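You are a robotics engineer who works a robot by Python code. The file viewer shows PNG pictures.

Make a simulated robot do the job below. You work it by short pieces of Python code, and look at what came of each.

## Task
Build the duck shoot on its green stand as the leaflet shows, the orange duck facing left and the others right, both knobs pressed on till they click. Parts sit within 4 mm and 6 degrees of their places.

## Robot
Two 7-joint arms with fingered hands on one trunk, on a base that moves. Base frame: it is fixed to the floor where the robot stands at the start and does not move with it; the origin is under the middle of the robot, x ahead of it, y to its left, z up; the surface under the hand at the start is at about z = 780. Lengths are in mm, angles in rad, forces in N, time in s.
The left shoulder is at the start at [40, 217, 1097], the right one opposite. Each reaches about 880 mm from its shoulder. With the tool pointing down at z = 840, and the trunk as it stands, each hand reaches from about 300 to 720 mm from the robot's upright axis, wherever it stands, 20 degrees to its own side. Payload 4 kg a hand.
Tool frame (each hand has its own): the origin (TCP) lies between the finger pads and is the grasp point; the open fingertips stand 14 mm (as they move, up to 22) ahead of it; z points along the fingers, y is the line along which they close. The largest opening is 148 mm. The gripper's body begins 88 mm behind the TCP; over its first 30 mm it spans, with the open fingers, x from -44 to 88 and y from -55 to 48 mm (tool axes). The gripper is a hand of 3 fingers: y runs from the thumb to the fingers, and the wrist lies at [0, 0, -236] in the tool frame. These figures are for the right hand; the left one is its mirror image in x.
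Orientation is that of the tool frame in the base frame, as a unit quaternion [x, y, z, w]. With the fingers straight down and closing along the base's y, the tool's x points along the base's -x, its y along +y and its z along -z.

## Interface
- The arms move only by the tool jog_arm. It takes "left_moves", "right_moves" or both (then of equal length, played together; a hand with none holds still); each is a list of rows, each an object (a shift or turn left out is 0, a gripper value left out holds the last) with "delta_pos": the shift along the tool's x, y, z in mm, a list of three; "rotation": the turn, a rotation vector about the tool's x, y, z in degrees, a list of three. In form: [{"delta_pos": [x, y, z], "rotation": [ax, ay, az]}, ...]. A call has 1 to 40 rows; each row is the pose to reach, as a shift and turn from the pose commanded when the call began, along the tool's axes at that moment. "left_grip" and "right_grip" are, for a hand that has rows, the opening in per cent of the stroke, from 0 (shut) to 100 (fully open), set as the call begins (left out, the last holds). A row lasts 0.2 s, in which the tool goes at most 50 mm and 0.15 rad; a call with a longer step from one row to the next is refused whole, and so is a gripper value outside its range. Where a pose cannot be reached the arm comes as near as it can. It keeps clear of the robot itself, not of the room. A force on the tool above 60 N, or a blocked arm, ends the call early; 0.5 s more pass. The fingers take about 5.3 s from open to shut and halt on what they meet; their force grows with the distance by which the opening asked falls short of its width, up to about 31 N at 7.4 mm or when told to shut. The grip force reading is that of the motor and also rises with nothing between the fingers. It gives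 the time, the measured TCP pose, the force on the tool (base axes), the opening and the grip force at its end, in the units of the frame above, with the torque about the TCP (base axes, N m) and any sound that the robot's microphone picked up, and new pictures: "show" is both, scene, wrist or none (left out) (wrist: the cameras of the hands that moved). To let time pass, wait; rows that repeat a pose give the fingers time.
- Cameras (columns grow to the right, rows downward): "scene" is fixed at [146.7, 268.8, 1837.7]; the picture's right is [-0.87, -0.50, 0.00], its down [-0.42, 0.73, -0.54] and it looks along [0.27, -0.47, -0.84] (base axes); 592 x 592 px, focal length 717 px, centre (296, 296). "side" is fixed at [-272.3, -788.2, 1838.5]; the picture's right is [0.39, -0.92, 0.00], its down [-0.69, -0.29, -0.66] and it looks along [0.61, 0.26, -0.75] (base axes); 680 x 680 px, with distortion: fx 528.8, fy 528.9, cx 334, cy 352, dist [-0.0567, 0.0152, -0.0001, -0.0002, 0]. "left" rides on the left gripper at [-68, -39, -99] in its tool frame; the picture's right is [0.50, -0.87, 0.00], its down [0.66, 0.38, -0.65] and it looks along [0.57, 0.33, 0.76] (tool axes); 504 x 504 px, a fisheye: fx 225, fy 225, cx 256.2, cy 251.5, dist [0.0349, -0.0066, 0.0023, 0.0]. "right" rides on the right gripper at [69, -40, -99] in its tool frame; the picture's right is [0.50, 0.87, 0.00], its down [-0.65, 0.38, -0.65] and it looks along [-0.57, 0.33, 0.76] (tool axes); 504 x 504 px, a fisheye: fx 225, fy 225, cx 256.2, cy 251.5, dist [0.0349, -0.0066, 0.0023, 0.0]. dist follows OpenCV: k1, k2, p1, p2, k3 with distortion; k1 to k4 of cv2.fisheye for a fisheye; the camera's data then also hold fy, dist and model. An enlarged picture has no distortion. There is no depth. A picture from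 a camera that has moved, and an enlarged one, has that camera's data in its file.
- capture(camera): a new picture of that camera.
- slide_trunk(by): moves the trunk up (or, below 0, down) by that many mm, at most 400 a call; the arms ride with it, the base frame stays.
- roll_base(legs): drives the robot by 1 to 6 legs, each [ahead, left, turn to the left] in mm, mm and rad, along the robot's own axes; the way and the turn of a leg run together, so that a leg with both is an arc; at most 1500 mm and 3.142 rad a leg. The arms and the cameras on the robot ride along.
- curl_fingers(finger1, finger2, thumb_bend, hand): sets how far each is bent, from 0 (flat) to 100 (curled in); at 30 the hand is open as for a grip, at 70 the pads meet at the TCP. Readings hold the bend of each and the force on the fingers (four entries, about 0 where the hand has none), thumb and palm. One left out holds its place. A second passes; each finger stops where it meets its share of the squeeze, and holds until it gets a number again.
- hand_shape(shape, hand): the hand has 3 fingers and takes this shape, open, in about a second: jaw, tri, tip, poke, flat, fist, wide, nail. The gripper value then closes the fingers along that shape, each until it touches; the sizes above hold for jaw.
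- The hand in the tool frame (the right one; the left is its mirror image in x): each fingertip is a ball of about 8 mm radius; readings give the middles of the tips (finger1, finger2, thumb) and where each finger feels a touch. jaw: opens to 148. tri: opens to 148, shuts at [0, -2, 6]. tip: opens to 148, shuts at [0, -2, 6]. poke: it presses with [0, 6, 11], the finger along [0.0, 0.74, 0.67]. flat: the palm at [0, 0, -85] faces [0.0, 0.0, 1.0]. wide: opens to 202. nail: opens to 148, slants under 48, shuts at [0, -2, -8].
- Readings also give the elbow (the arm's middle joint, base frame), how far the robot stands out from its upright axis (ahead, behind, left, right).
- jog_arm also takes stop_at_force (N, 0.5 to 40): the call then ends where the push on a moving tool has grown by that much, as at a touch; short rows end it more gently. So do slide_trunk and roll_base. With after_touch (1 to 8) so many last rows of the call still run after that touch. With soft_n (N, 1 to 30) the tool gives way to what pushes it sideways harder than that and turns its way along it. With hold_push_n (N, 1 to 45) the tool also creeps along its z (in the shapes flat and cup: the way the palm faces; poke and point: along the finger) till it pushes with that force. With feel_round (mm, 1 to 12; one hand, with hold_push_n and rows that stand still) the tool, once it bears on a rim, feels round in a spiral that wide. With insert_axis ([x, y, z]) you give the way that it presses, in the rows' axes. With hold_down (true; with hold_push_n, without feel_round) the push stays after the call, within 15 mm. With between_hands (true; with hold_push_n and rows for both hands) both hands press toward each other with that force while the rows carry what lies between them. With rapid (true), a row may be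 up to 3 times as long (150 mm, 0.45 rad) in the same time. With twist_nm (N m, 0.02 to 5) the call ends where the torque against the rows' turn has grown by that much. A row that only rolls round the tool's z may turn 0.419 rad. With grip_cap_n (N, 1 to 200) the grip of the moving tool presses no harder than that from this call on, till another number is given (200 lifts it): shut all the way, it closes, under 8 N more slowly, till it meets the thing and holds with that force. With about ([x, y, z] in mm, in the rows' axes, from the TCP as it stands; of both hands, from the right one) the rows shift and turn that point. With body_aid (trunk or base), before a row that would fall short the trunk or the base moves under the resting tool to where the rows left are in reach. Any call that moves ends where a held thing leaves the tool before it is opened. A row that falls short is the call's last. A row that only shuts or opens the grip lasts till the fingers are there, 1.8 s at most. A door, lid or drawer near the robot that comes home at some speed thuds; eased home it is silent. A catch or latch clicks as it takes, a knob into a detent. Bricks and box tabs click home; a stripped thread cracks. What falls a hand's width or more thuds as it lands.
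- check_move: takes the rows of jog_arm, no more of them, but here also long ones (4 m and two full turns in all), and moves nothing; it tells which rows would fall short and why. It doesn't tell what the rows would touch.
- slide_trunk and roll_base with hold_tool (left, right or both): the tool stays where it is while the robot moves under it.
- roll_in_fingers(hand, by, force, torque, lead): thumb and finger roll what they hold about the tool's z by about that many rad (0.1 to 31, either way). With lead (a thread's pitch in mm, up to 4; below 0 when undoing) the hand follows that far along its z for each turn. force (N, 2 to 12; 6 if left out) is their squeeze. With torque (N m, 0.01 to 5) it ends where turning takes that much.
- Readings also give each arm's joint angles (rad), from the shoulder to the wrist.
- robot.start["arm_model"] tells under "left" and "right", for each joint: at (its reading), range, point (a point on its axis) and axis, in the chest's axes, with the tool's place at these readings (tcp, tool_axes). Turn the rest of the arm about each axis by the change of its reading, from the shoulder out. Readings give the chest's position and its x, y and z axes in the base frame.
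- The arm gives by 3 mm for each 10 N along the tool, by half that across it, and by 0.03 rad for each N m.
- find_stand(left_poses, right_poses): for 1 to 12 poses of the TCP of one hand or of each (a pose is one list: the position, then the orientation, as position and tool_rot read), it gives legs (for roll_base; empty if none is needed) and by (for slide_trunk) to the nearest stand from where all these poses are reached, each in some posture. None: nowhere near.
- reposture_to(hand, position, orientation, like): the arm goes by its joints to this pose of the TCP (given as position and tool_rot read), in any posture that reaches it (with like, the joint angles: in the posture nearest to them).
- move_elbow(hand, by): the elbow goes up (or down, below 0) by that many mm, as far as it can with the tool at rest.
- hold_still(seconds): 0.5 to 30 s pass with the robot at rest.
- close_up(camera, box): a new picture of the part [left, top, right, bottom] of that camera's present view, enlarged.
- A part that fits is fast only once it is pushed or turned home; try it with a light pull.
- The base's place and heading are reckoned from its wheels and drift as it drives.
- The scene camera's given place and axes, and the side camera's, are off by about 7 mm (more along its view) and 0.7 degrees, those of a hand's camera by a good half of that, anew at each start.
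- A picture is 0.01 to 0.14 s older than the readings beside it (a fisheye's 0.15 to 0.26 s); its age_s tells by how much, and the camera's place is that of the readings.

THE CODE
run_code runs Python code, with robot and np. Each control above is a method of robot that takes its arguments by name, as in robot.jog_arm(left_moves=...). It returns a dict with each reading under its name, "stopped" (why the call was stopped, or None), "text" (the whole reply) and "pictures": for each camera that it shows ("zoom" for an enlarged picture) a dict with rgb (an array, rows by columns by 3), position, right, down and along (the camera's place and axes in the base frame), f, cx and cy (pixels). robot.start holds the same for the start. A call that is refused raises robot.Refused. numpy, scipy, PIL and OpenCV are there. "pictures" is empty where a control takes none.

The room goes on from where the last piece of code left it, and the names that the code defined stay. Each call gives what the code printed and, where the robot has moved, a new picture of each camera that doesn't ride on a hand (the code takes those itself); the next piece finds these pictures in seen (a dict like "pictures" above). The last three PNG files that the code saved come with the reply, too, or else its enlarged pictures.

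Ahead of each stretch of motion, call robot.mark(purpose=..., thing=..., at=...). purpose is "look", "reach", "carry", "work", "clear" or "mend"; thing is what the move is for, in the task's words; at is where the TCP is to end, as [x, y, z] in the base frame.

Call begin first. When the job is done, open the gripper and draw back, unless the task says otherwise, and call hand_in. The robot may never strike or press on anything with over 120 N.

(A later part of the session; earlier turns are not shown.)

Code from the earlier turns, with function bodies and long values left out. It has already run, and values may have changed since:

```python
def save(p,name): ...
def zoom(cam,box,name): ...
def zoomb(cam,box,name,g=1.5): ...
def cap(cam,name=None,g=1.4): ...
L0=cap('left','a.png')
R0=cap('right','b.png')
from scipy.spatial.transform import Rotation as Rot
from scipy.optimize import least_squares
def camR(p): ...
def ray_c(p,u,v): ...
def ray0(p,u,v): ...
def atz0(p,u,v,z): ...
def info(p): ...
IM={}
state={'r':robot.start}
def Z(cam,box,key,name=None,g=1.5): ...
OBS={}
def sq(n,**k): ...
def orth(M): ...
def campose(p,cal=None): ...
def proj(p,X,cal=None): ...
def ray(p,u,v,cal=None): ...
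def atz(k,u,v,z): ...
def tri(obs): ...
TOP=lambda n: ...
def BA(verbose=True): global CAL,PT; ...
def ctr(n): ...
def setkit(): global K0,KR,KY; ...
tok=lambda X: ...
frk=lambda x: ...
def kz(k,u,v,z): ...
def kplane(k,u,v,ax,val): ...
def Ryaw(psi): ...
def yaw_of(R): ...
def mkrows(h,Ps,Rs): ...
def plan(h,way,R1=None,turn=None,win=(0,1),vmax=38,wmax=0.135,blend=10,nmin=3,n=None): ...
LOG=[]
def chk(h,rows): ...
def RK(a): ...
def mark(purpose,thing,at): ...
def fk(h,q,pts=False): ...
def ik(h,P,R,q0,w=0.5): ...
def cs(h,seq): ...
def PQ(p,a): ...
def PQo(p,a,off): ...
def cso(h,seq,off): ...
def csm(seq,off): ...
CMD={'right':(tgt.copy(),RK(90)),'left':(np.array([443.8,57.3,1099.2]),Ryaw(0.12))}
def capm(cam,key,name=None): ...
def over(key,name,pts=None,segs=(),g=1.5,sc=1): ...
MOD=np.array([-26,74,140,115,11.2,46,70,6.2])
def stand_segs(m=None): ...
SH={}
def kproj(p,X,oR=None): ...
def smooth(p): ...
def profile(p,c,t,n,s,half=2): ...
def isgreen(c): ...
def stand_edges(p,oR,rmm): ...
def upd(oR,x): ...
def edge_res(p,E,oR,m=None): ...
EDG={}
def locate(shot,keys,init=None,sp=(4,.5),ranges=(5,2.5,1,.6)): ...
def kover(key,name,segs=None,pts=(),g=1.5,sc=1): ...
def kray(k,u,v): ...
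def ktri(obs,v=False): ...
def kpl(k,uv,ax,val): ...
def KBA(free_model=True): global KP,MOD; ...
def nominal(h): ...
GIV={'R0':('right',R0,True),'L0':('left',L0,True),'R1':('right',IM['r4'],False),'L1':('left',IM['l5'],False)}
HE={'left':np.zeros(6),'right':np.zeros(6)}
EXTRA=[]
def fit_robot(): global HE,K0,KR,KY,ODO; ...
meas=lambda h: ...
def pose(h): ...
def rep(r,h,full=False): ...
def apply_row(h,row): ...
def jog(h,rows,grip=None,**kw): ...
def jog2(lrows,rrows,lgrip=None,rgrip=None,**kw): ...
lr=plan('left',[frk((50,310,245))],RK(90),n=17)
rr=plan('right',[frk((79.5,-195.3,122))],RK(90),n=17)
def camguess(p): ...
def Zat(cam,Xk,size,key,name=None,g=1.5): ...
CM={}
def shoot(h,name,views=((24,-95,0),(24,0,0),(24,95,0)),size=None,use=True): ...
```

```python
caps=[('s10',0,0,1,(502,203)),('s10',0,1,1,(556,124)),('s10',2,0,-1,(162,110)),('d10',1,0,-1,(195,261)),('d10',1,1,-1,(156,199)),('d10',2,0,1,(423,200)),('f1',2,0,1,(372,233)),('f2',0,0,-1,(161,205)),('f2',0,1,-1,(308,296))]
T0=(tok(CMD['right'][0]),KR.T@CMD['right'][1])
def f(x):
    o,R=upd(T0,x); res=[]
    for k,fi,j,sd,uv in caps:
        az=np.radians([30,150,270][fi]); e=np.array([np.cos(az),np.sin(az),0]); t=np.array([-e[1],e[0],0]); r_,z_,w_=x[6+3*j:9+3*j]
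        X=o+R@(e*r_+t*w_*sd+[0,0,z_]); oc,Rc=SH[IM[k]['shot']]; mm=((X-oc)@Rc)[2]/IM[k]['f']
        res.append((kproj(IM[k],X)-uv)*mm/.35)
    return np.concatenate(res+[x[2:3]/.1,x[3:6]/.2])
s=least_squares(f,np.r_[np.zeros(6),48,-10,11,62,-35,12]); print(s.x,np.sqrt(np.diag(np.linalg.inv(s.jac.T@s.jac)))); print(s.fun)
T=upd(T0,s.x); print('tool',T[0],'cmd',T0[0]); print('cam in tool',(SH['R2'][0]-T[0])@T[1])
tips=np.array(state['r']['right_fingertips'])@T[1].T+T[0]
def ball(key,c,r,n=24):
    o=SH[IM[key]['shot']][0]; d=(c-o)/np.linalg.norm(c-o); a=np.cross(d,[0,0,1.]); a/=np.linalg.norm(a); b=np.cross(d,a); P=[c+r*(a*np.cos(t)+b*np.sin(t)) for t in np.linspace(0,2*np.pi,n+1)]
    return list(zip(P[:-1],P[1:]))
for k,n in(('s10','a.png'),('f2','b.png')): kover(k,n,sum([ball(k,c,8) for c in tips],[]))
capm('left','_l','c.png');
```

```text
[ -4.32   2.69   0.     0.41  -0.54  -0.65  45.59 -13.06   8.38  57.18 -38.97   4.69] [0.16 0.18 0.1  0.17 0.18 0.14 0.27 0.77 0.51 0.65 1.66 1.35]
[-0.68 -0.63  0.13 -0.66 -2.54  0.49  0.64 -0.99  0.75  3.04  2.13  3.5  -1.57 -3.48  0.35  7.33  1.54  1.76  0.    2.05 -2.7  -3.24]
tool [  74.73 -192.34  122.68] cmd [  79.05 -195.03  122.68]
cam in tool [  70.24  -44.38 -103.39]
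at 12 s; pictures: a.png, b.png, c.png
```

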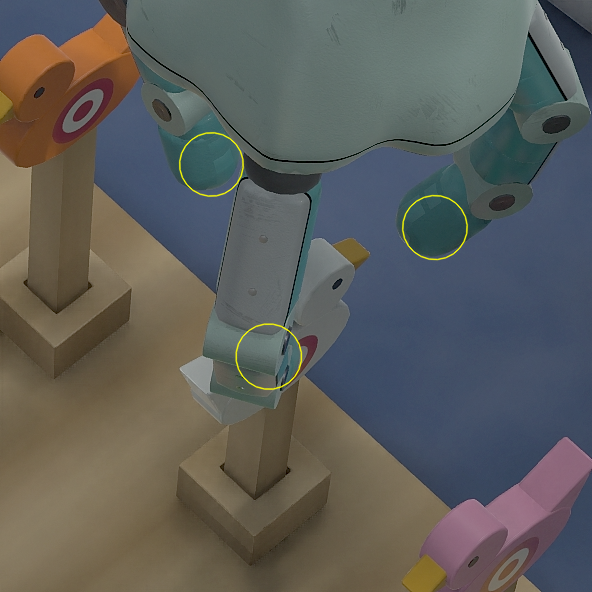

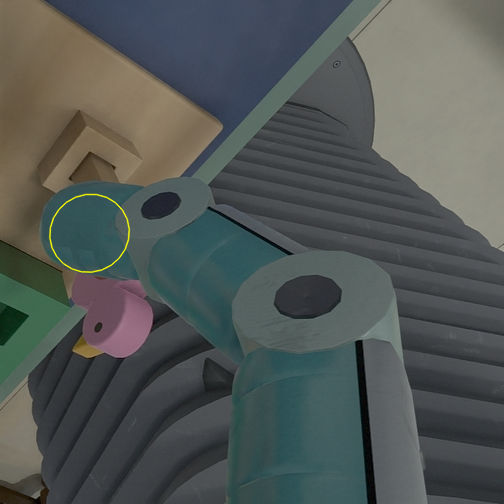

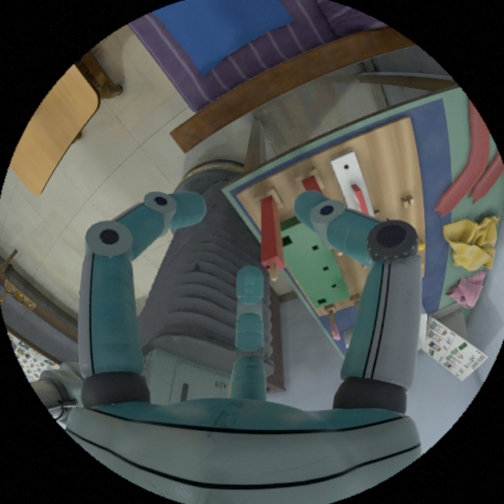

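```python
print(ktri([('d10',(423,200)),('f1',(372,233))],True))
def f(x):
    o,R=upd(T0,x); res=[]
    for k,fi,j,sd,uv in caps:
        if fi==2: j=2
        az=np.radians([30,150,270][fi]); e=np.array([np.cos(az),np.sin(az),0]); t=np.array([-e[1],e[0],0]); r_,z_,w_=x[6+3*j:9+3*j]
        X=o+R@(e*r_+t*w_*sd+[0,0,z_]); oc,Rc=SH[IM[k]['shot']]; mm=((X-oc)@Rc)[2]/IM[k]['f']
        res.append((kproj(IM[k],X)-uv)*mm/.35)
    return np.concatenate(res+[x[2:3]/.1,x[3:6]/.2])
s=least_squares(f,np.r_[np.zeros(6),48,-10,11,62,-35,12,48,-10,11]); print(s.x,np.sqrt(np.diag(np.linalg.inv(s.jac.T@s.jac)))); print(s.fun)
T=upd(T0,s.x); print('tool',T[0],'cmd',T0[0]); print('cam in tool',(SH['R2'][0]-T[0])@T[1])
tips=np.array(state['r']['right_fingertips'])@T[1].T+T[0]
Z('right',[178,150,338,310],'f3')['shot']='R2'
for k,n in(('s10','a.png'),('f3','b.png'),('d10','c.png')): kover(k,n,sum([ball(k,c,8) for c in tips],[]))
```

```text
miss [0.21 0.21]
[ 119.34 -201.11  138.83]
[ -2.46   2.87  -0.     0.     0.03  -0.1   47.72 -10.13   8.52  57.64 -40.99   7.59  42.68 -15.52   8.56] [0.29 0.21 0.1  0.2  0.19 0.15 0.5  1.52 1.04 0.68 1.75 1.44 0.43 0.85 0.55]
[ 0.06  0.35 -0.49 -0.02 -0.68 -1.13  0.21 -0.29 -0.25  0.06 -0.22  1.27  0.1   0.49  0.15 -0.03  0.2  -0.08 -0.    0.    0.15 -0.5 ]
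tool [  76.59 -192.17  122.68] cmd [  79.05 -195.03  122.68]
cam in tool [  71.01  -42.46 -103.01]
at 12 s; pictures: a.png, b.png, c.png
```

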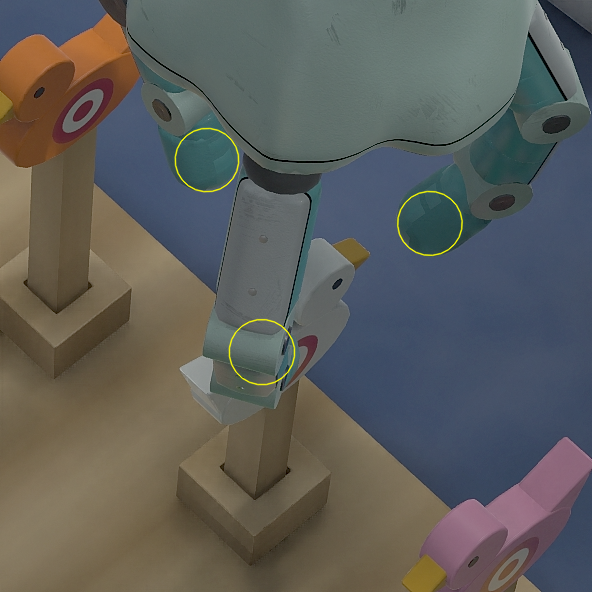

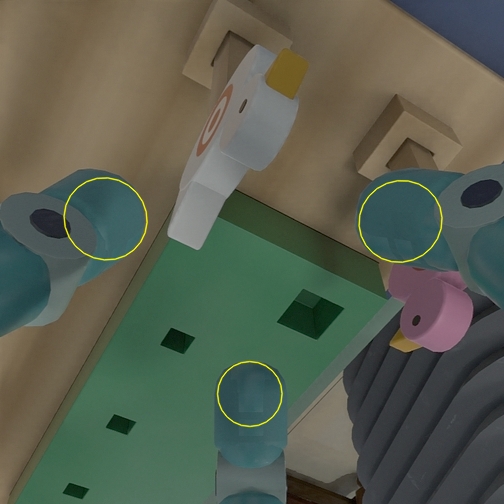

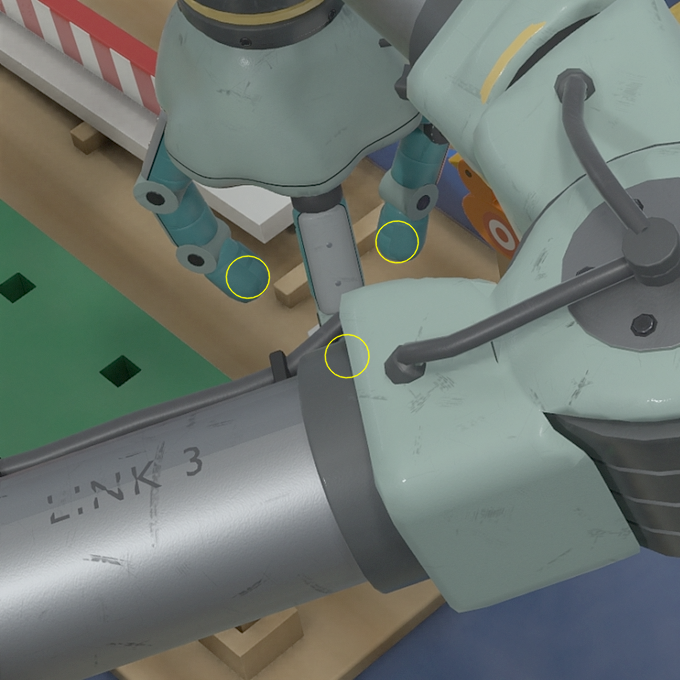

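```python
def updc(oR,x): return oR[0]+oR[1]@x[:3],oR[1]@Rot.from_rotvec(np.radians(x[3:6])).as_matrix()
CAMT={'right':(np.array([71.0,-42.5,-103.]),np.array([.4,.4,2.]))}
def fit_robot(v=True):
    global K0,KR,KY,HE
    def f(x,det=False):
        k0=x[:3]; kr=Rot.from_euler('xyz',x[3:6],degrees=True).as_matrix(); he={'left':x[6:12],'right':x[12:18]}; od=x[18:21]; res=[]
        for s,(h,p,pre) in GIV.items():
            o,R=updc((np.array(p['position'],float),orth(camR(p))),he[h])
            if pre: Q=Rot.from_euler('z',od[2],degrees=True).as_matrix(); o=Q@o+[od[0],od[1],0]; R=Q@R
            e=np.r_[(o-k0)@kr-SH[s][0],Rot.from_matrix(kr.T@R@SH[s][1].T).as_rotvec(degrees=True)]
            if det: print('  ',s,e)
            res.append(e/[.9,.9,.9,.13,.13,.13])
        res+=[he[h]/[2.3,2.3,4,.25,.25,.25] for h in he]+[od/[2,2,.2],x[3:5]/.15]+[(updc(nominal(h),he[h])[0]-c)/sg for h,(c,sg) in CAMT.items()]
        return np.concatenate(res)
    s=least_squares(f,np.r_[K0,0,0,KY,HE['left'],HE['right'],0,0,0]); x=s.x; f(x,v); sd=np.sqrt(np.diag(np.linalg.inv(s.jac.T@s.jac)))
    K0=x[:3]; KY=x[5]; KR=Rot.from_euler('z',KY,degrees=True).as_matrix(); HE={'left':x[6:12],'right':x[12:18]}
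    print('kit',x[:6],sd[:6]); print('left',x[6:12],sd[6:12]); print('right',x[12:18],sd[12:18]); print('odo',x[18:])
def camguess(p):
    if p['cam'] in('scene','side'): return SH[p['cam']]
    o,R=updc((np.array(p['position'],float),orth(camR(p))),HE[p['cam']]); return tok(o),KR.T@R
def toolK(shot,h=None):
    h=h or CM[shot][0]; c,Rc=updc(nominal(h),HE[h]); o,R=SH[shot]; Rt=R@Rc.T; return o-Rt@c,Rt
def toolrep(shot):
    o,R=toolK(shot); h,P,Q,Pm,Qm=CM[shot]
    print(shot,'tool seen at',o,'minus cmd',o-tok(P),'rot err',Rot.from_matrix(R@(KR.T@Q).T).as_rotvec(degrees=True),'minus meas',o-tok(Pm))
fit_robot(); toolrep('R2'); toolrep('L2')
print('white back target',kpl('f3',(215,121),2,50.9),'eye',kpl('f3',(243,106),2,74.9))
```

```text
R0 [ 0.24 -0.81  0.66 -0.05  0.08  0.03]
   L0 [ 0.03  0.85 -0.38 -0.07  0.19 -0.09]
   R1 [-1.28  1.04  0.6   0.01 -0.07 -0.02]
   L1 [-0.48 -1.02  1.16  0.11 -0.35 -0.06]
   R2 [ 1.63 -0.72 -1.39  0.13  0.15 -0.04]
   L2 [-0.15  0.66 -0.65 -0.09 -0.04  0.06]
kit [339.57 -59.62 820.24  -0.03  -0.12 -17.55] [0.76 0.7  1.52 0.07 0.07 0.1 ]
left [ 1.31 -0.09  3.01 -0.32  0.19 -0.29] [0.73 1.18 1.38 0.09 0.1  0.11]
right [-1.04 -0.46 -5.01  0.27 -0.   -0.16] [0.38 0.99 1.14 0.09 0.1  0.11]
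odo [-1.35  0.23 -0.  ]
R2 tool seen at [  77.05 -192.07  122.77] minus cmd [-0.78  0.8   0.61] rot err [-0.08  0.03 -0.01] minus meas [ 0.04  0.24 -0.89]
L2 tool seen at [ 48.84 312.51 244.27] minus cmd [-1.71 -0.04 -0.89] rot err [ 0.21  0.53 -0.14] minus meas [-0.32 -0.08 -1.6 ]
white back target [  89.94 -194.73   50.9 ] eye [  89.84 -210.78   74.9 ]
at 12 s; pictures: none, as the robot has not moved
```

```python
STILL=dict(delta_pos=[0,0,0],rotation=[0,0,0])
g=frk((79.7,-195.6,56.5)); mark('reach','white duck',g)
jog('right',plan('right',[g],RK(90),vmax=20))
r=jog('right',[STILL]*2,0); print(r['text'])
Zat('scene',(80,-195,40),100,'s11','a.png'); Z('right',[178,130,338,290],'f4','b.png');
```

```text
t=14.1 stop=None right kit=[  78.93 -195.06   56.86] cmd=[  79.7 -195.6   56.5] yawK=89.73 zaxK=[-0.16 -0.02] F=[ 0.3   0.72 -0.4 ] T=[0.01 0.01 0.04] w=50.6 g=0.1
  tips [[28.3, 17.1, 6.2], [-29.1, 16.0, 5.9], [-0.1, -33.6, 6.0]] ff [0.0, 0.0, 0.0, 0.0, 0.0, 0.0] q [1.789, 1.007, -1.787, 2.175, -2.051, 1.78, 0.909]
  extra {"right joints allow a turn about the tool's z of": [2.618, -4.014]}
t=16.3 stop=None right kit=[  78.99 -194.93   56.76] cmd=[  79.7 -195.6   56.5] yawK=89.73 zaxK=[0. 0.] F=[0.29 0.41 0.4 ] T=[-0.04 -0.01  0.  ] w=11.1 g=31.7
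  tips [[5.3, 7.3, 4.4], [-5.5, 6.5, 4.0], [0.1, -14.6, 5.0]] ff [29.4, 28.5, 0.0, 0.0, 33.2, 0.0] q [1.789, 1.005, -1.787, 2.175, -2.051, 1.78, 0.909]
  extra {'left_mean force': [0.08, -0.04, 0.07], 'right_mean force': [0.0, 0.04, 0.09], 'right_touch': [[2.6, 3.4, 5.1], [-3.5, 4.3, 4.7], [-0.3, -11.0, 5.0]], "right joints allow a turn about the tool's z of": [2.618, -4.014]}
clock: 16.3
left_position: [480.7, 225.0, 1065.9]
left_tool_rot: [-0.587, 0.809, 0.003, -0.001]
left_ft_force: [-0.2, 0.6, 0.4]
left_mean force: [0.08, -0.04, 0.07]
left_wrist_torque: [-0.01, -0.02, -0.03]
left_gripper_width: 55.2
left_grip_force: 0.0
left_shape: jaw
left_bend: [55.0, 55.0, 55.0]
left_finger forces: [0.1, 0.0, 0.0, 0.0, 0.1, 0.0]
left_fingertips: [[-31.2, 17.4, 6.2], [31.1, 17.0, 6.2], [-0.4, -35.8, 5.6]]
left_joint angles: [2.103, 0.621, -1.789, 1.456, -1.894, 2.136, -0.234]
left_elbow: [269.6, 404.6, 1252.1]
right_position: [356.1, -269.3, 877.0]
right_tool_rot: [-0.589, 0.808, 0.0, 0.0]
right_ft_force: [0.4, 0.3, 0.4]
right_mean force: [0.0, 0.04, 0.09]
right_wrist_torque: [-0.04, 0.0, 0.0]
right_gripper_width: 11.1
right_grip_force: 31.7
right_shape: jaw
right_bend: [71.0, 71.0, 66.0]
right_finger forces: [29.4, 28.5, 0.0, 0.0, 33.2, 0.0]
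right_fingertips: [[5.3, 7.3, 4.4], [-5.5, 6.5, 4.0], [0.1, -14.6, 5.0]]
right_touch: [[2.6, 3.4, 5.1], [-3.5, 4.3, 4.7], [-0.3, -11.0, 5.0]]
right_joint angles: [1.789, 1.005, -1.787, 2.175, -2.051, 1.78, 0.909]
right_elbow: [211.2, -509.8, 1139.7]
right joints allow a turn about the tool's z of: [2.618, -4.014]
trunk travel left (down, up): [-267.0, 238.0]
robot x, y, heading: [-46.4, 2.4, 0.001]
stands out: [609.0, 276.0, 479.0, 578.0]
chest position: [-40.3, -0.3, 1097.2]
chest axes: [[1.0, -0.0001, -0.0044], [0.0002, 1.0, 0.0004], [0.0044, -0.0004, 1.0]]
at 16 s; pictures: scene, side, a.png, b.png
```

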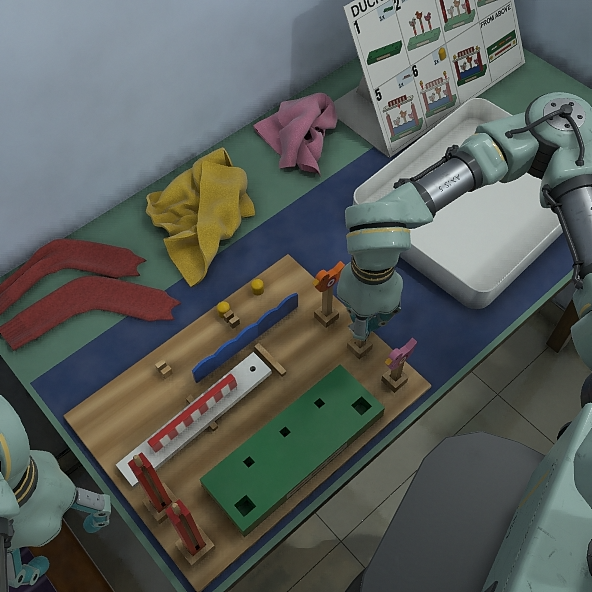

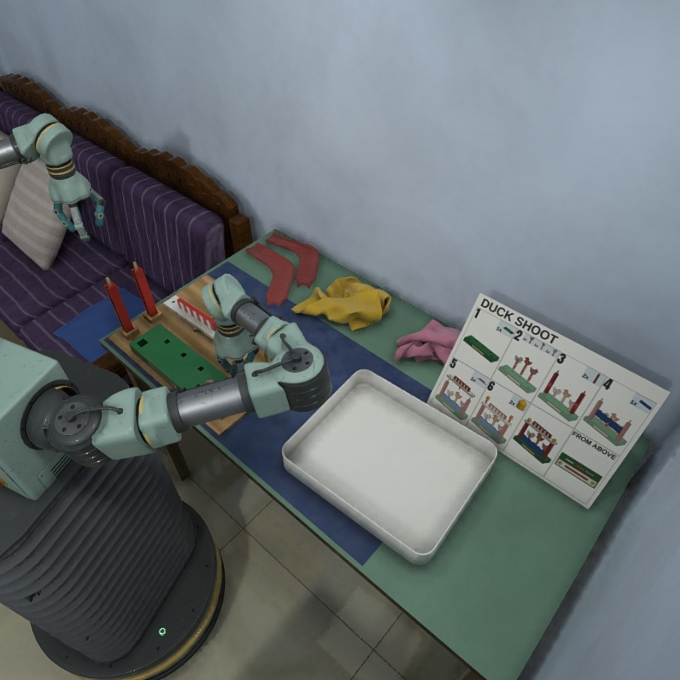

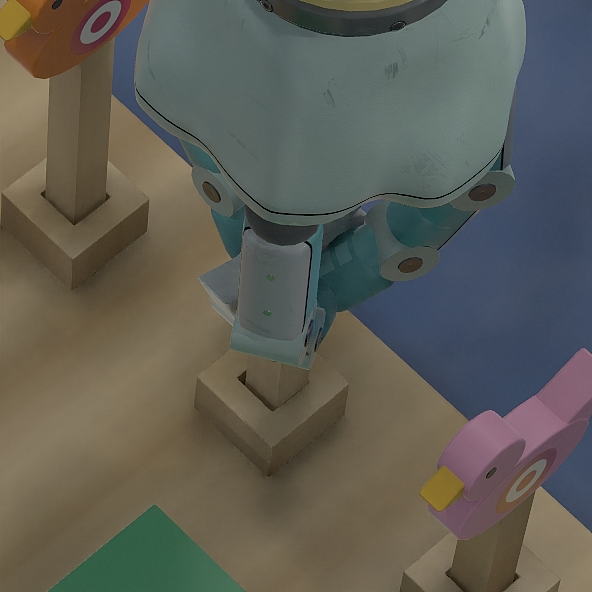

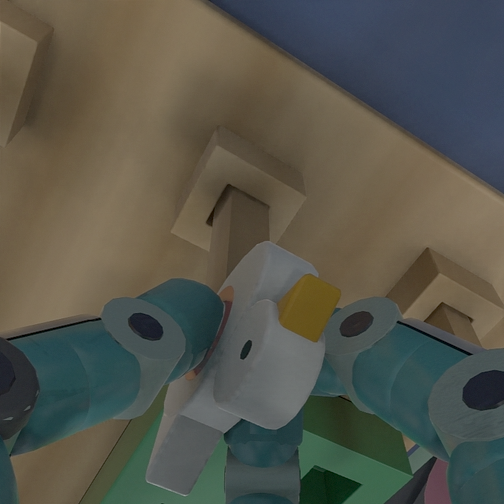

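```python
a=tok(CMD['right'][0]); t=np.array([41.8,69.4,96])
rows=plan('right',[frk(a+[0,0,58]),frk(t+[0,0,20]),frk(t)],RK(90),vmax=30,blend=8); print(len(rows),tok(state['plan'][:5])); chk('right',rows)
mark('carry','white duck',frk((41.8,69.4,61)))
jog('right',rows)
shoot('right','R3',views=((24,0,0),(24,95,0),(24,-70,0))); toolrep('R3')
Zat('right',(46,70,8),84,'a','a.png'); Zat('scene',(46,70,25),70,'b','b.png'); Zat('side',(46,70,30),70,'c','c.png');
```

```text
15 [[  79.7  -195.6    61.16]
 [  79.7  -195.6    75.15]
 [  79.69 -195.53   98.46]
 [  77.3  -178.85  114.54]
 [  73.34 -151.16  114.75]]
every row is in reach
right fingertips at the last pose, as now bent (base frame): [[393.0, -9.0, 912.0], [396.0, 1.0, 912.0], [415.0, -11.0, 911.0]]
t=20.7 stop=None right kit=[42.93 66.67 95.86] cmd=[41.8 69.4 96. ] yawK=89.73 zaxK=[0. 0.] F=[-0.25  0.13  0.  ] T=[ 0.01  0.01 -0.01] w=11.0 g=31.0
  tips [[5.3, 7.3, 4.4], [-5.4, 6.3, 3.6], [0.1, -14.6, 5.0]] ff [0.1, 0.1, 0.0, 0.0, 31.7, 0.1] q [1.773, 0.265, -1.649, 1.789, -1.96, 1.817, 1.248]
  extra {'right_touch': [None, None, [0.7, -10.5, 4.6]], "right joints allow a turn about the tool's z of": [2.269, -4.189]}
R3 n 182 med px 0.17 dx [-1.81  1.31  0.43  0.18 -0.1  -0.06] sd [0.24 0.14 0.09 0.05 0.04 0.04] o [ 82.86  -2.01 199.68]
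R3 tool seen at [41.04 68.87 96.52] minus cmd [-0.76 -0.53  0.52] rot err [-0.19 -0.05 -0.24] minus meas [-1.88  2.2   0.66]
at 21 s; pictures: scene, side, a.png, b.png, c.png
```

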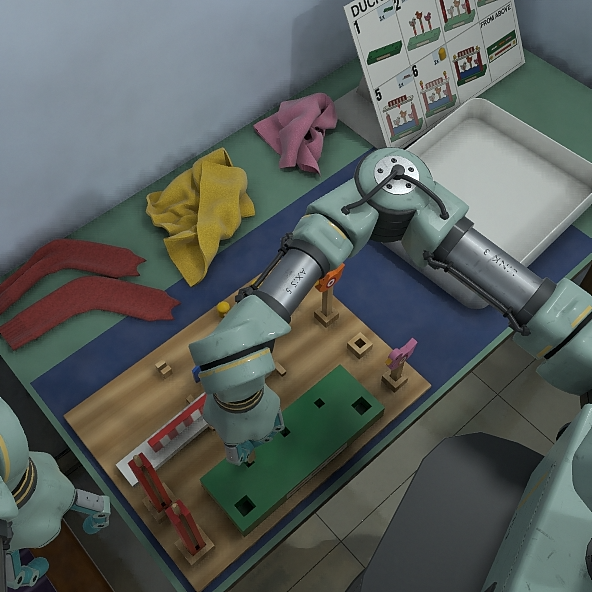

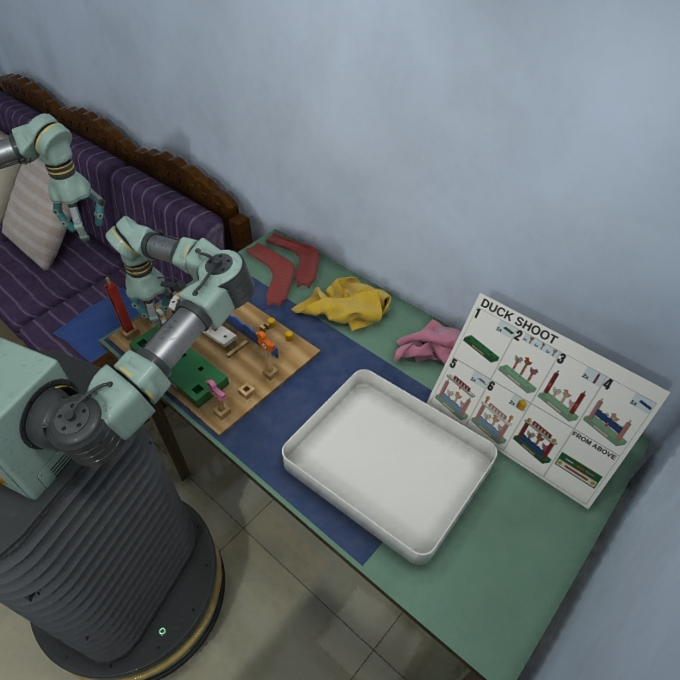

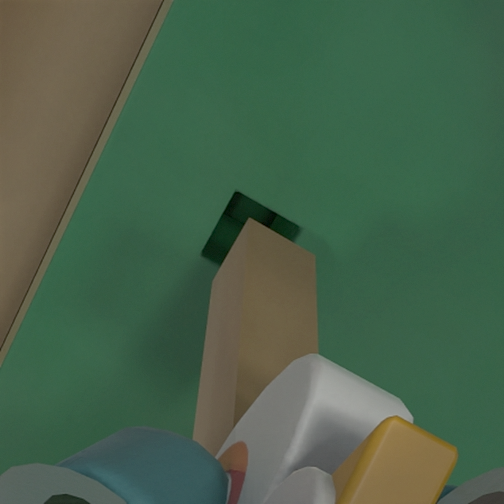

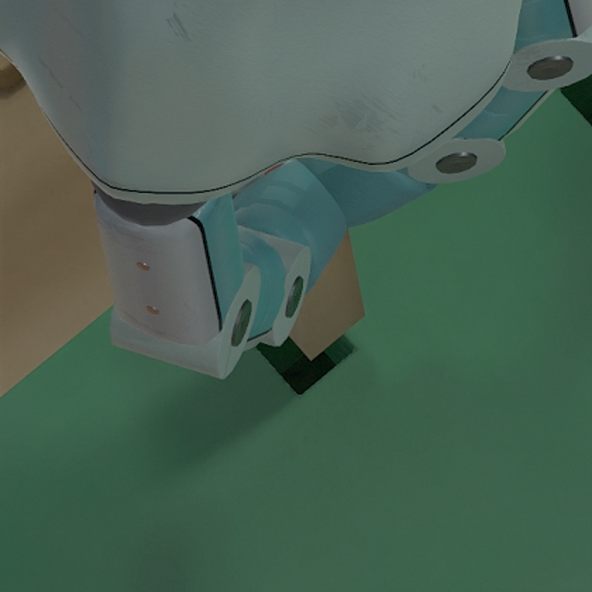

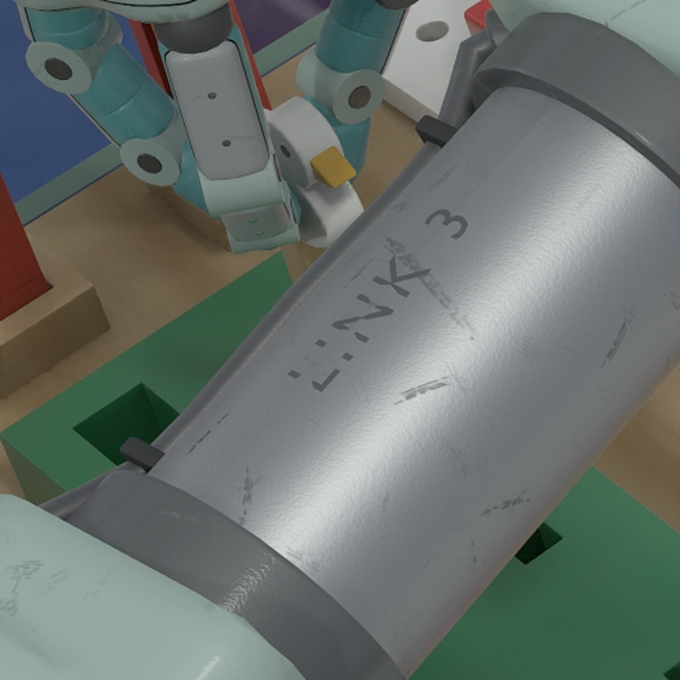

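```python
SG=dict(bl=(1,1),br=(1,-1),fl=(-1,1),fr=(-1,-1))
def fitbox(corners,lines,c0,h0,sig_t=3,free_h=.15):
    """corners: (key,name,z,uv); lines: (key,name,uv) on an upright edge"""
    def P(x,n,z): return x[:3]+Rot.from_rotvec(np.radians(x[3:6])).apply([SG[n][0]*x[6],SG[n][1]*x[6],z] if n in SG else [0,0,z])
    def f(x):
        res=[(kproj(IM[k],P(x,n,z))-uv) for k,n,z,uv in corners]
        for k,n,uv in lines:
            a,b=kproj(IM[k],[P(x,n,0),P(x,n,40)]); t=(b-a)/np.linalg.norm(b-a); d=np.array(uv)-a; res.append([t[0]*d[1]-t[1]*d[0]])
        return np.concatenate(res+[(x[:3]-c0)/4,x[3:6]/sig_t,[(x[6]-h0)/free_h]])
    s=least_squares(f,np.r_[c0,0,0,0,h0]); x=s.x
    print('bottom',x[:3],'rot(deg about u,v,z)',x[3:6],'half',x[6:],'sd',np.sqrt(np.diag(np.linalg.inv(s.jac.T@s.jac))),'res',s.fun[:-7]); return x
def boxsegs(x,H):
    P=lambda n,z:x[:3]+Rot.from_rotvec(np.radians(x[3:6])).apply([SG[n][0]*x[6],SG[n][1]*x[6],z]); o=['bl','br','fr','fl']
    return [(P(o[i],z),P(o[(i+1)%4],z)) for i in range(4) for z in(0,H)]+[(P(n,0),P(n,H)) for n in o]
x=fitbox([('a','br',0,(248,218)),('a','fr',0,(315,256)),('a','bl',0,(212,286)),('b','fl',0,(311,361)),('b','fr',0,(365,315))],[('a','bl',(194,435)),('a','br',(234,420)),('a','fr',(318,345)),('b','fr',(349,235))],[46,70,11],6)
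shoot('left','L3',use=False); Zat('left',(46,70,30),60,'c','b.png'); kover('c','c.png',boxsegs(x,55)); kover('a','a.png',boxsegs(x,55)+stand_segs())
```

```text
bottom [44.45 67.68 15.02] rot(deg about u,v,z) [-0.09  0.68  1.18] half [6.07] sd [0.08 0.08 0.22 0.47 0.27 0.44 0.05] res [-0.31  1.11  0.54 -0.03  0.23 -1.44 -0.66  0.33 -0.87 -0.42  0.44 -0.71  1.08 -0.11]
L3 n 166 med px 0.17 dx [-0.49 -1.07  0.4   0.18 -0.04 -0.07] sd [0.51 0.13 0.38 0.06 0.05 0.04] o [ 88.14 379.56 342.73]
at 21 s; pictures: b.png, c.png, a.png
```

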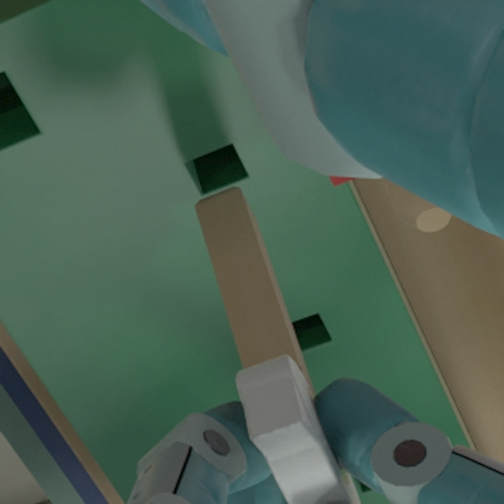

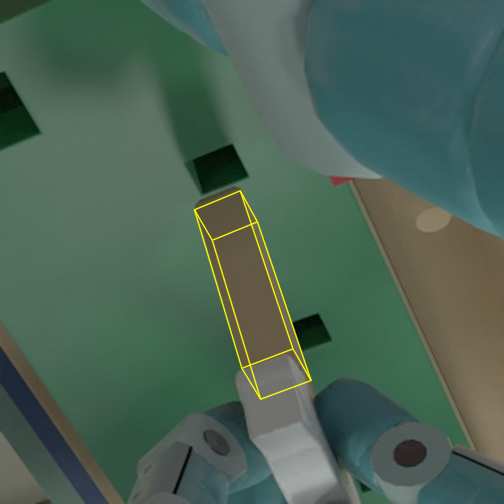

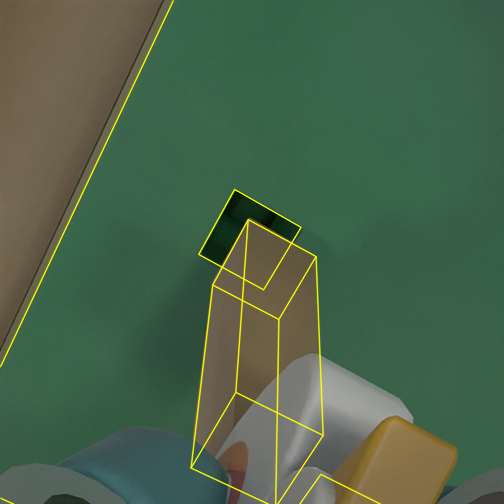

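```python
def aligned(h,x,target,rot=None,tool_off=np.zeros(3)):
    """TCP pose (kit) that puts the part's point x[:3] over target (u,v), upright, at the same height"""
    P=tok(CMD[h][0]); R=KR.T@CMD[h][1]; Q=Rot.from_rotvec(-np.radians(x[3:6] if rot is None else rot)).as_matrix()
    return np.r_[target[:2],x[2]]+Q@(P-x[:3]),Q@R
def descend_rows(h,P,R,drops,nal):
    """rows: reach (P,R) sideways within the first nal rows while sinking by the listed steps"""
    P0=tok(CMD[h][0]); R0=KR.T@CMD[h][1]; rv=Rot.from_matrix(R0.T@R).as_rotvec(); Ps=[];Rs=[]
    for i,d in enumerate(np.cumsum(drops)):
        a=min(1,(i+1)/nal); Ps.append(frk(P0+(P-P0)*a-[0,0,d])); Rs.append(KR@R0@Rot.from_rotvec(rv*a).as_matrix())
    return mkrows(h,Ps,Rs)
P,R=aligned('right',x,[46.05,70.0],rot=[0,.5,1.1]); print(P)
rows=descend_rows('right',P,R,[2,3,3,2]+[1.2]*5+[2,3,4,4,3]+[1.2]*7,3)
mark('carry','white duck',frk(P-[0,0,36]))
r=jog('right',rows,stop_at_force=5); print(r['text'][:400])
Zat('right',(46,70,8),84,'a','a.png'); Zat('left',(46,70,30),60,'c','b.png');
```

```text
[42.73 71.78 95.97]
t=25.3 stop=stopped in row 21 (right hand): the force on the tool changed by as much as was asked; the commanded pose now lies on the row's line, as far along as the tool got right kit=[42.33 70.89 61.06] cmd=[42.73 71.78 55.57] yawK=88.75 zaxK=[ 0.62 -0.32] F=[0.13 0.25 2.  ] T=[-0.04 -0.02  0.05] w=11.0 g=31.3
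  tips [[5.3, 7.3, 4.4], [-5.4, 6.3, 3.6], [0.1, -14.6, 5.0]] ff [0.0, 0.0, 0.1, 0.1, 31.8, 0.1] q [1.712, 0.251, -1.682, 1.794, -2.018, 1.775, 1.306]
  extra {'right_touch': [None, None, [0.2, -10.5, 5.2]], "right joints allow a turn about the tool's z of": [2.269, -4.363], 'stopped in row 21 (right hand)': "the force on the tool changed by as much as was asked; the commanded pose now lies on the row's line, as far along as the tool got"}
clock: 25.3
left_position: [480.7, 225.3, 1066.1]
left_tool_rot: [-0.588, 0.809, 0.002, -0.003]
left_ft_force: [-0.3, -0.1, 0.1]
left_wrist_torque: [-0.01, 0.02, -0.02]
left_gripper_width: 55.2
left_grip_force: 0.1
left_shape: jaw
left_bend: [55.0, 55.0, 55.0]
left_finger forces: [0.1, 0.0, 0.1, 0.0, 0.0, 0.1]
left_fingertips: [[-31.2, 17.4, 6.2], [31.1, 17.0, 6.2], [-0.4, -35.8, 5.6]]
left_joint
at 25 s; pictures: scene, side, a.png, b.png
```

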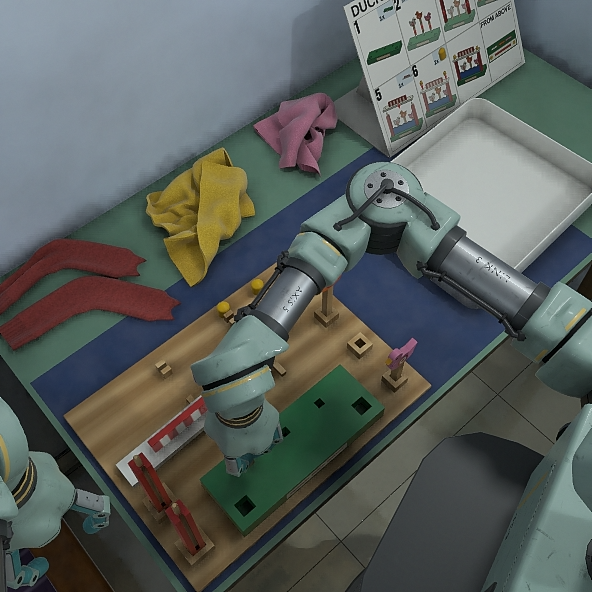

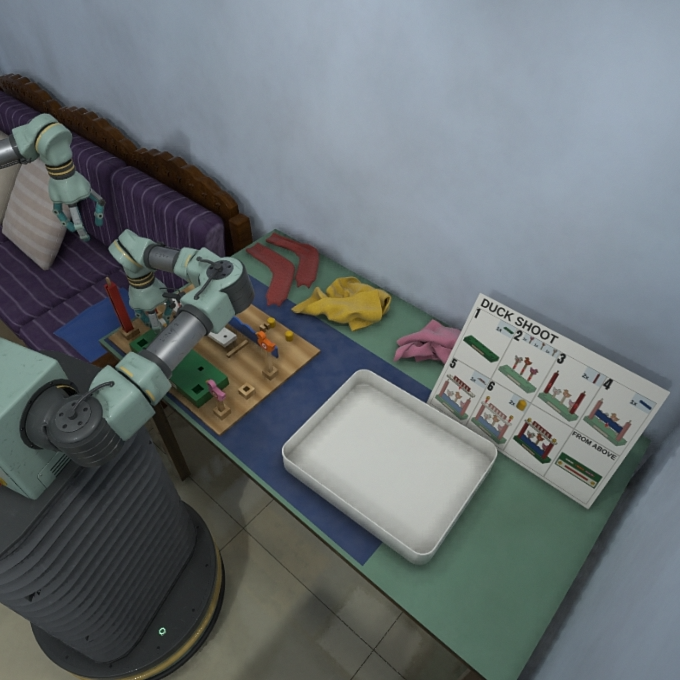

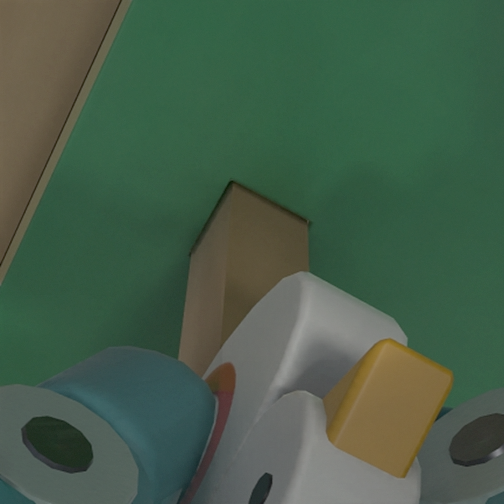

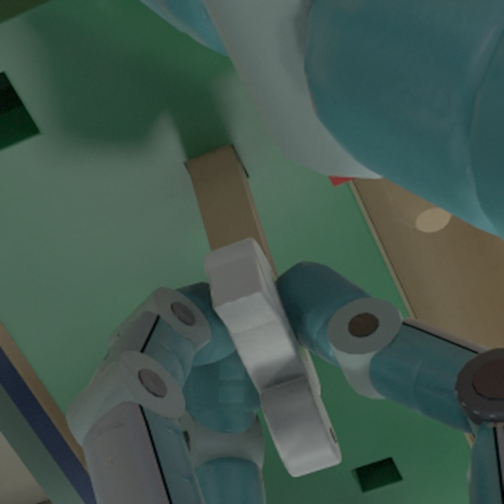

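```python
def setz(h,z): p=tok(CMD[h][0]); p[2]=z; CMD[h]=(frk(p),CMD[h][1])
setz('right',60.6); a=tok(CMD['right'][0])
mark('clear','white duck',frk(a)); jog('right',[STILL],33)
g=np.array([160.8,-195.7,88.7]); mark('reach','orange duck',frk(g))
rows=plan('right',[frk(a+[0,0,70]),frk(g+[0,0,75]),frk(g)],RK(90),vmax=36,blend=10); chk('right',rows)
if state['r']['right_gripper_width']>42: jog('right',rows)
Zat('scene',(160,-195,70),100,'s11','a.png'); Z('right',[178,130,338,290],'f4','b.png');
```

```text
t=26.8 stop=None right kit=[41.88 72.32 61.86] cmd=[42.73 71.78 60.6 ] yawK=88.75 zaxK=[ 0.44 -0.18] F=[-0.18 -1.1  -0.2 ] T=[0.01 0.03 0.  ] w=48.1 g=0.0
  tips [[26.9, 15.8, 5.6], [-28.7, 16.1, 6.3], [0.3, -32.8, 6.6]] ff [0.0, 0.0, 0.1, 0.1, 0.1, 0.0] q [1.712, 0.253, -1.682, 1.796, -2.016, 1.775, 1.306]
  extra {'left_mean force': [-0.12, -0.1, 0.04], 'right_mean force': [0.04, -0.1, 0.61], "right joints allow a turn about the tool's z of": [2.269, -4.363]}
every row is in reach
right fingertips at the last pose, as now bent (base frame): [[410.0, -316.0, 903.0], [427.0, -263.0, 903.0], [465.0, -305.0, 903.0]]
t=31.3 stop=None right kit=[ 161.36 -196.36   90.46] cmd=[ 160.8 -195.7   88.7] yawK=89.98 zaxK=[-0.25  0.04] F=[ 0.32 -0.    0.  ] T=[ 0.02 -0.04  0.  ] w=48.3 g=0.0
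  tips [[27.4, 16.7, 6.4], [-28.7, 16.1, 6.3], [0.3, -32.8, 6.6]] ff [0.0, 0.0, 0.1, 0.0, 0.1, 0.0] q [1.864, 0.925, -1.826, 1.84, -1.979, 1.82, 0.623]
  extra {"right joints allow a turn about the tool's z of": [2.967, -3.665]}
at 31 s; pictures: scene, side, a.png, b.png
```

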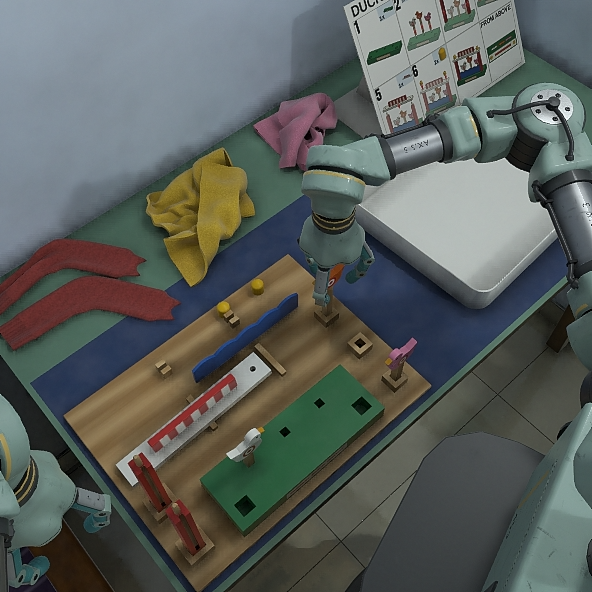

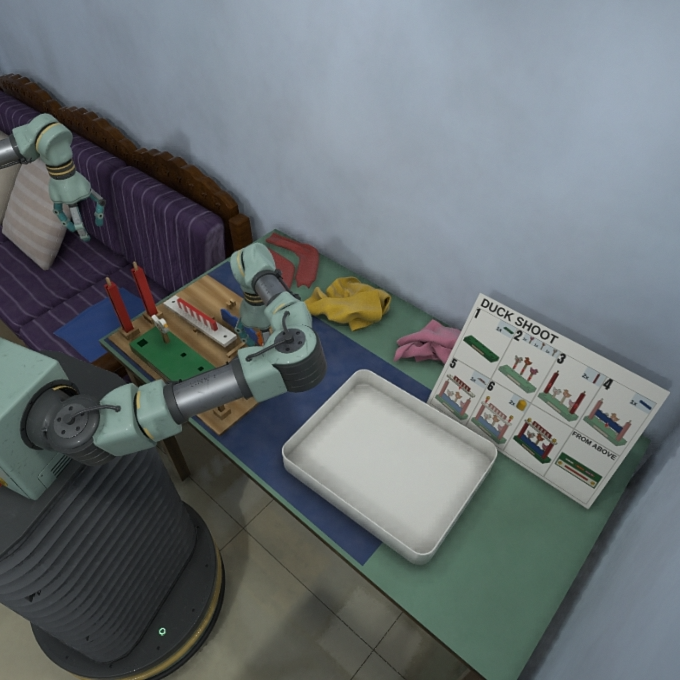

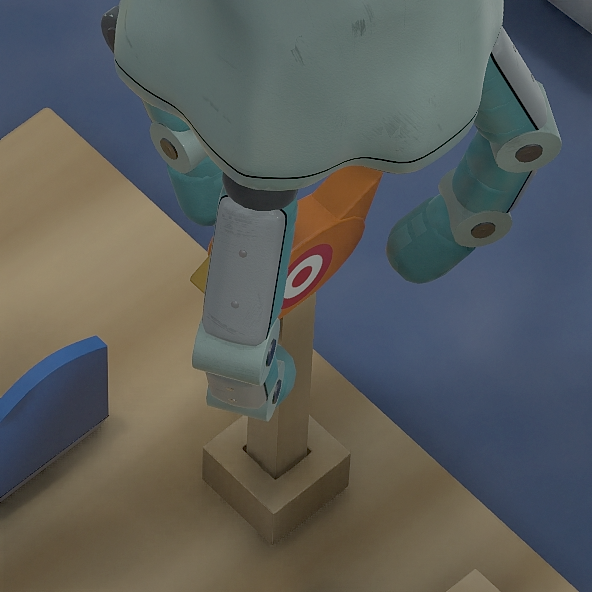

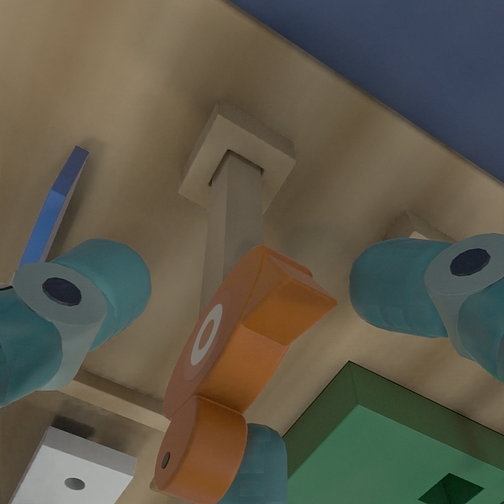

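```python
r=jog('right',[STILL],0)
a=tok(CMD['right'][0]); t=np.array([42.9,1.0,127.5])
if 8<r['right_gripper_width']<16:
    rows=plan('right',[frk(a+[0,0,60]),frk(t+[0,0,22]),frk(t)],RK(89.5),vmax=30,blend=8)
    mark('carry','orange duck',frk((42.9,1,93))); jog('right',rows)
    shoot('right','R4',views=((24,0,0),(24,95,0),(24,-85,0))); toolrep('R4'); shoot('left','L4',use=False)
    Zat('right',(46,0,8),70,'a','a.png'); Zat('scene',(46,0,35),70,'b','b.png'); Zat('left',(46,0,40),60,'c','c.png');
```

```text
t=33.7 stop=None right kit=[ 161.26 -196.39   90.76] cmd=[ 160.8 -195.7   88.7] yawK=89.98 zaxK=[-0.18  0.14] F=[0.24 0.91 0.  ] T=[ 0.04 -0.03 -0.01] w=15.0 g=30.4
  tips [[4.7, 7.0, 2.8], [-5.4, 7.0, 1.6], [0.4, -14.1, 5.1]] ff [25.8, 25.9, 0.0, 0.0, 31.9, 0.0] q [1.864, 0.925, -1.826, 1.841, -1.979, 1.82, 0.623]
  extra {'left_mean force': [-0.05, 0.03, -0.04], 'right_mean force': [0.06, -0.06, 0.13], 'right_touch': [[2.7, 3.8, 3.8], [-2.5, 3.5, 3.8], [-0.6, -10.6, 5.2]], "right joints allow a turn about the tool's z of": [2.967, -3.665]}
t=37.9 stop=None right kit=[ 42.97   1.55 127.06] cmd=[ 42.9   1.  127.5] yawK=89.57 zaxK=[0.07 0.09] F=[ 0.67  0.53 -0.9 ] T=[-0.04 -0.01  0.  ] w=14.3 g=30.7
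  tips [[4.1, 5.9, 3.2], [-5.2, 5.6, 3.6], [-0.1, -14.7, 5.8]] ff [25.7, 26.1, 0.1, 0.1, 39.5, 0.0] q [1.845, 0.445, -1.63, 1.955, -1.913, 1.857, 1.22]
  extra {'right_touch': [[4.0, 1.2, 5.5], [-4.6, 2.0, 5.2], [0.3, -11.3, 6.9]], "right joints allow a turn about the tool's z of": [2.443, -4.189]}
R4 n 153 med px 0.25 dx [-2.07  0.13  0.68  0.07 -0.02  0.03] sd [0.39 0.28 0.12 0.07 0.07 0.06] o [ 83.29 -70.11 231.74]
R4 tool seen at [ 41.75   1.21 128.76] minus cmd [-1.15  0.21  1.26] rot err [-0.03 -0.06  0.05] minus meas [-1.22 -0.34  1.7 ]
L4 n 262 med px 0.21 dx [ 0.2  -1.14  0.95  0.18 -0.13 -0.12] sd [0.39 0.1  0.39 0.05 0.04 0.03] o [ 88.95 379.11 343.38]
at 38 s; pictures: scene, side, a.png, b.png, c.png
```

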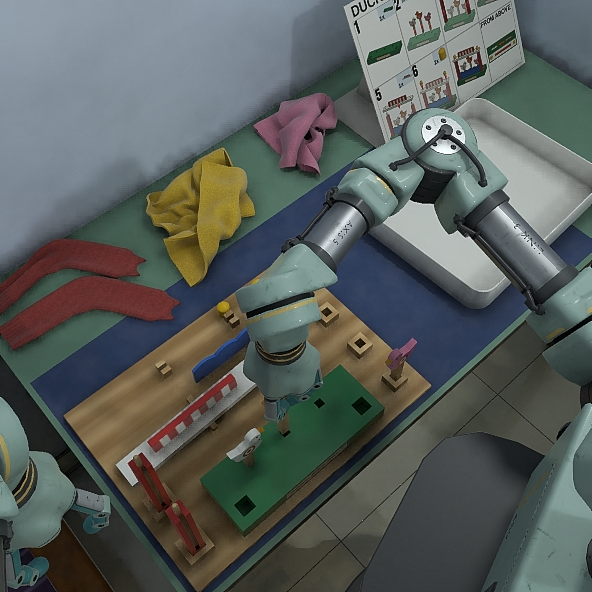

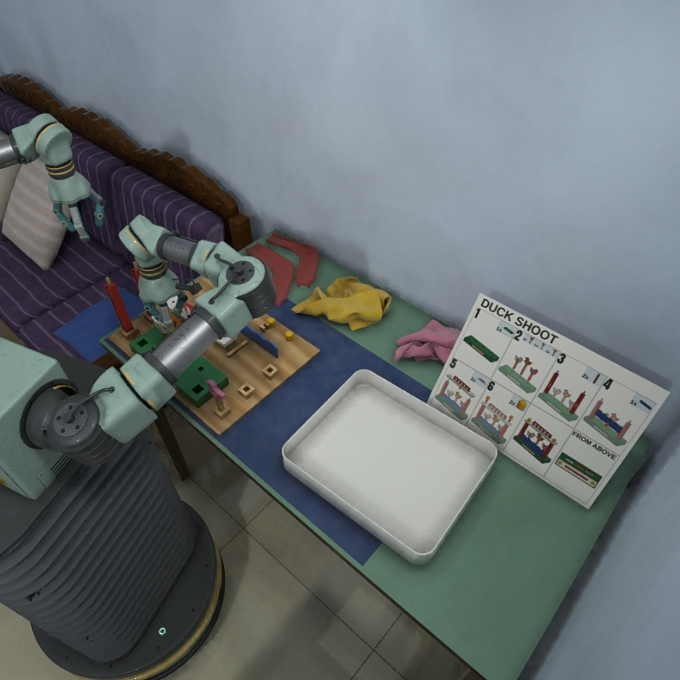

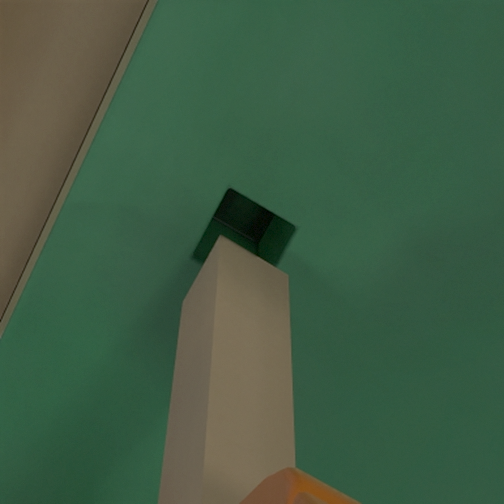

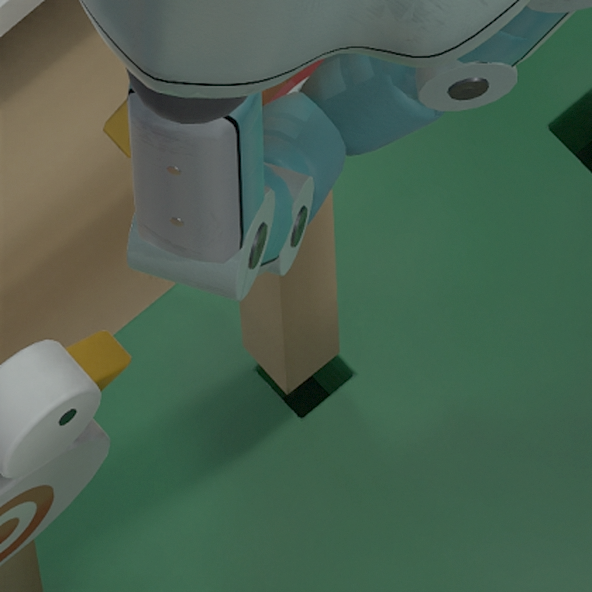

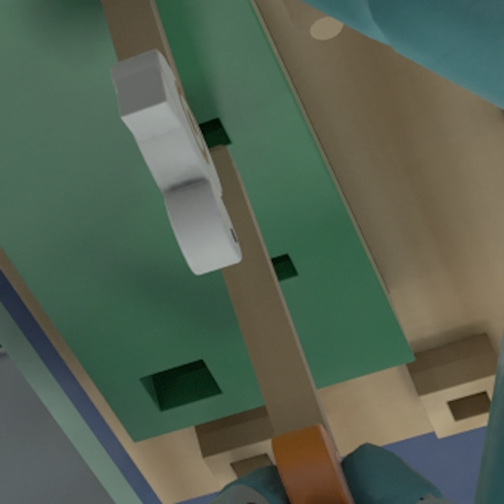

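```python
x=fitbox([('a','br',0,(219,234)),('a','fr',0,(288,275)),('a','bl',0,(183,301)),('b','fl',0,(287,395)),('b','fr',0,(340,352)),('b','bl',0,(246,349))],[('a','bl',(159,500)),('a','br',(203,500)),('a','fr',(295,460)),('b','fr',(332,195)),('b','fl',(279,280)),('c','fl',(273,430)),('c','fl',(224,275))],[46,0,14],6.05)
kover('c','c.png',boxsegs(x,90))
```

```text
bottom [45.85  2.58 13.94] rot(deg about u,v,z) [ 0.77  0.62 -1.07] half [5.92] sd [0.07 0.07 0.19 0.18 0.1  0.36 0.04] res [ 1.81  0.22 -0.84 -0.51  0.14 -0.14  0.43  0.02 -0.63  1.66 -1.86 -2.15  0.15 -0.98 -0.77 -0.65 -1.41 -0.6  -1.81]
at 38 s; pictures: c.png
```

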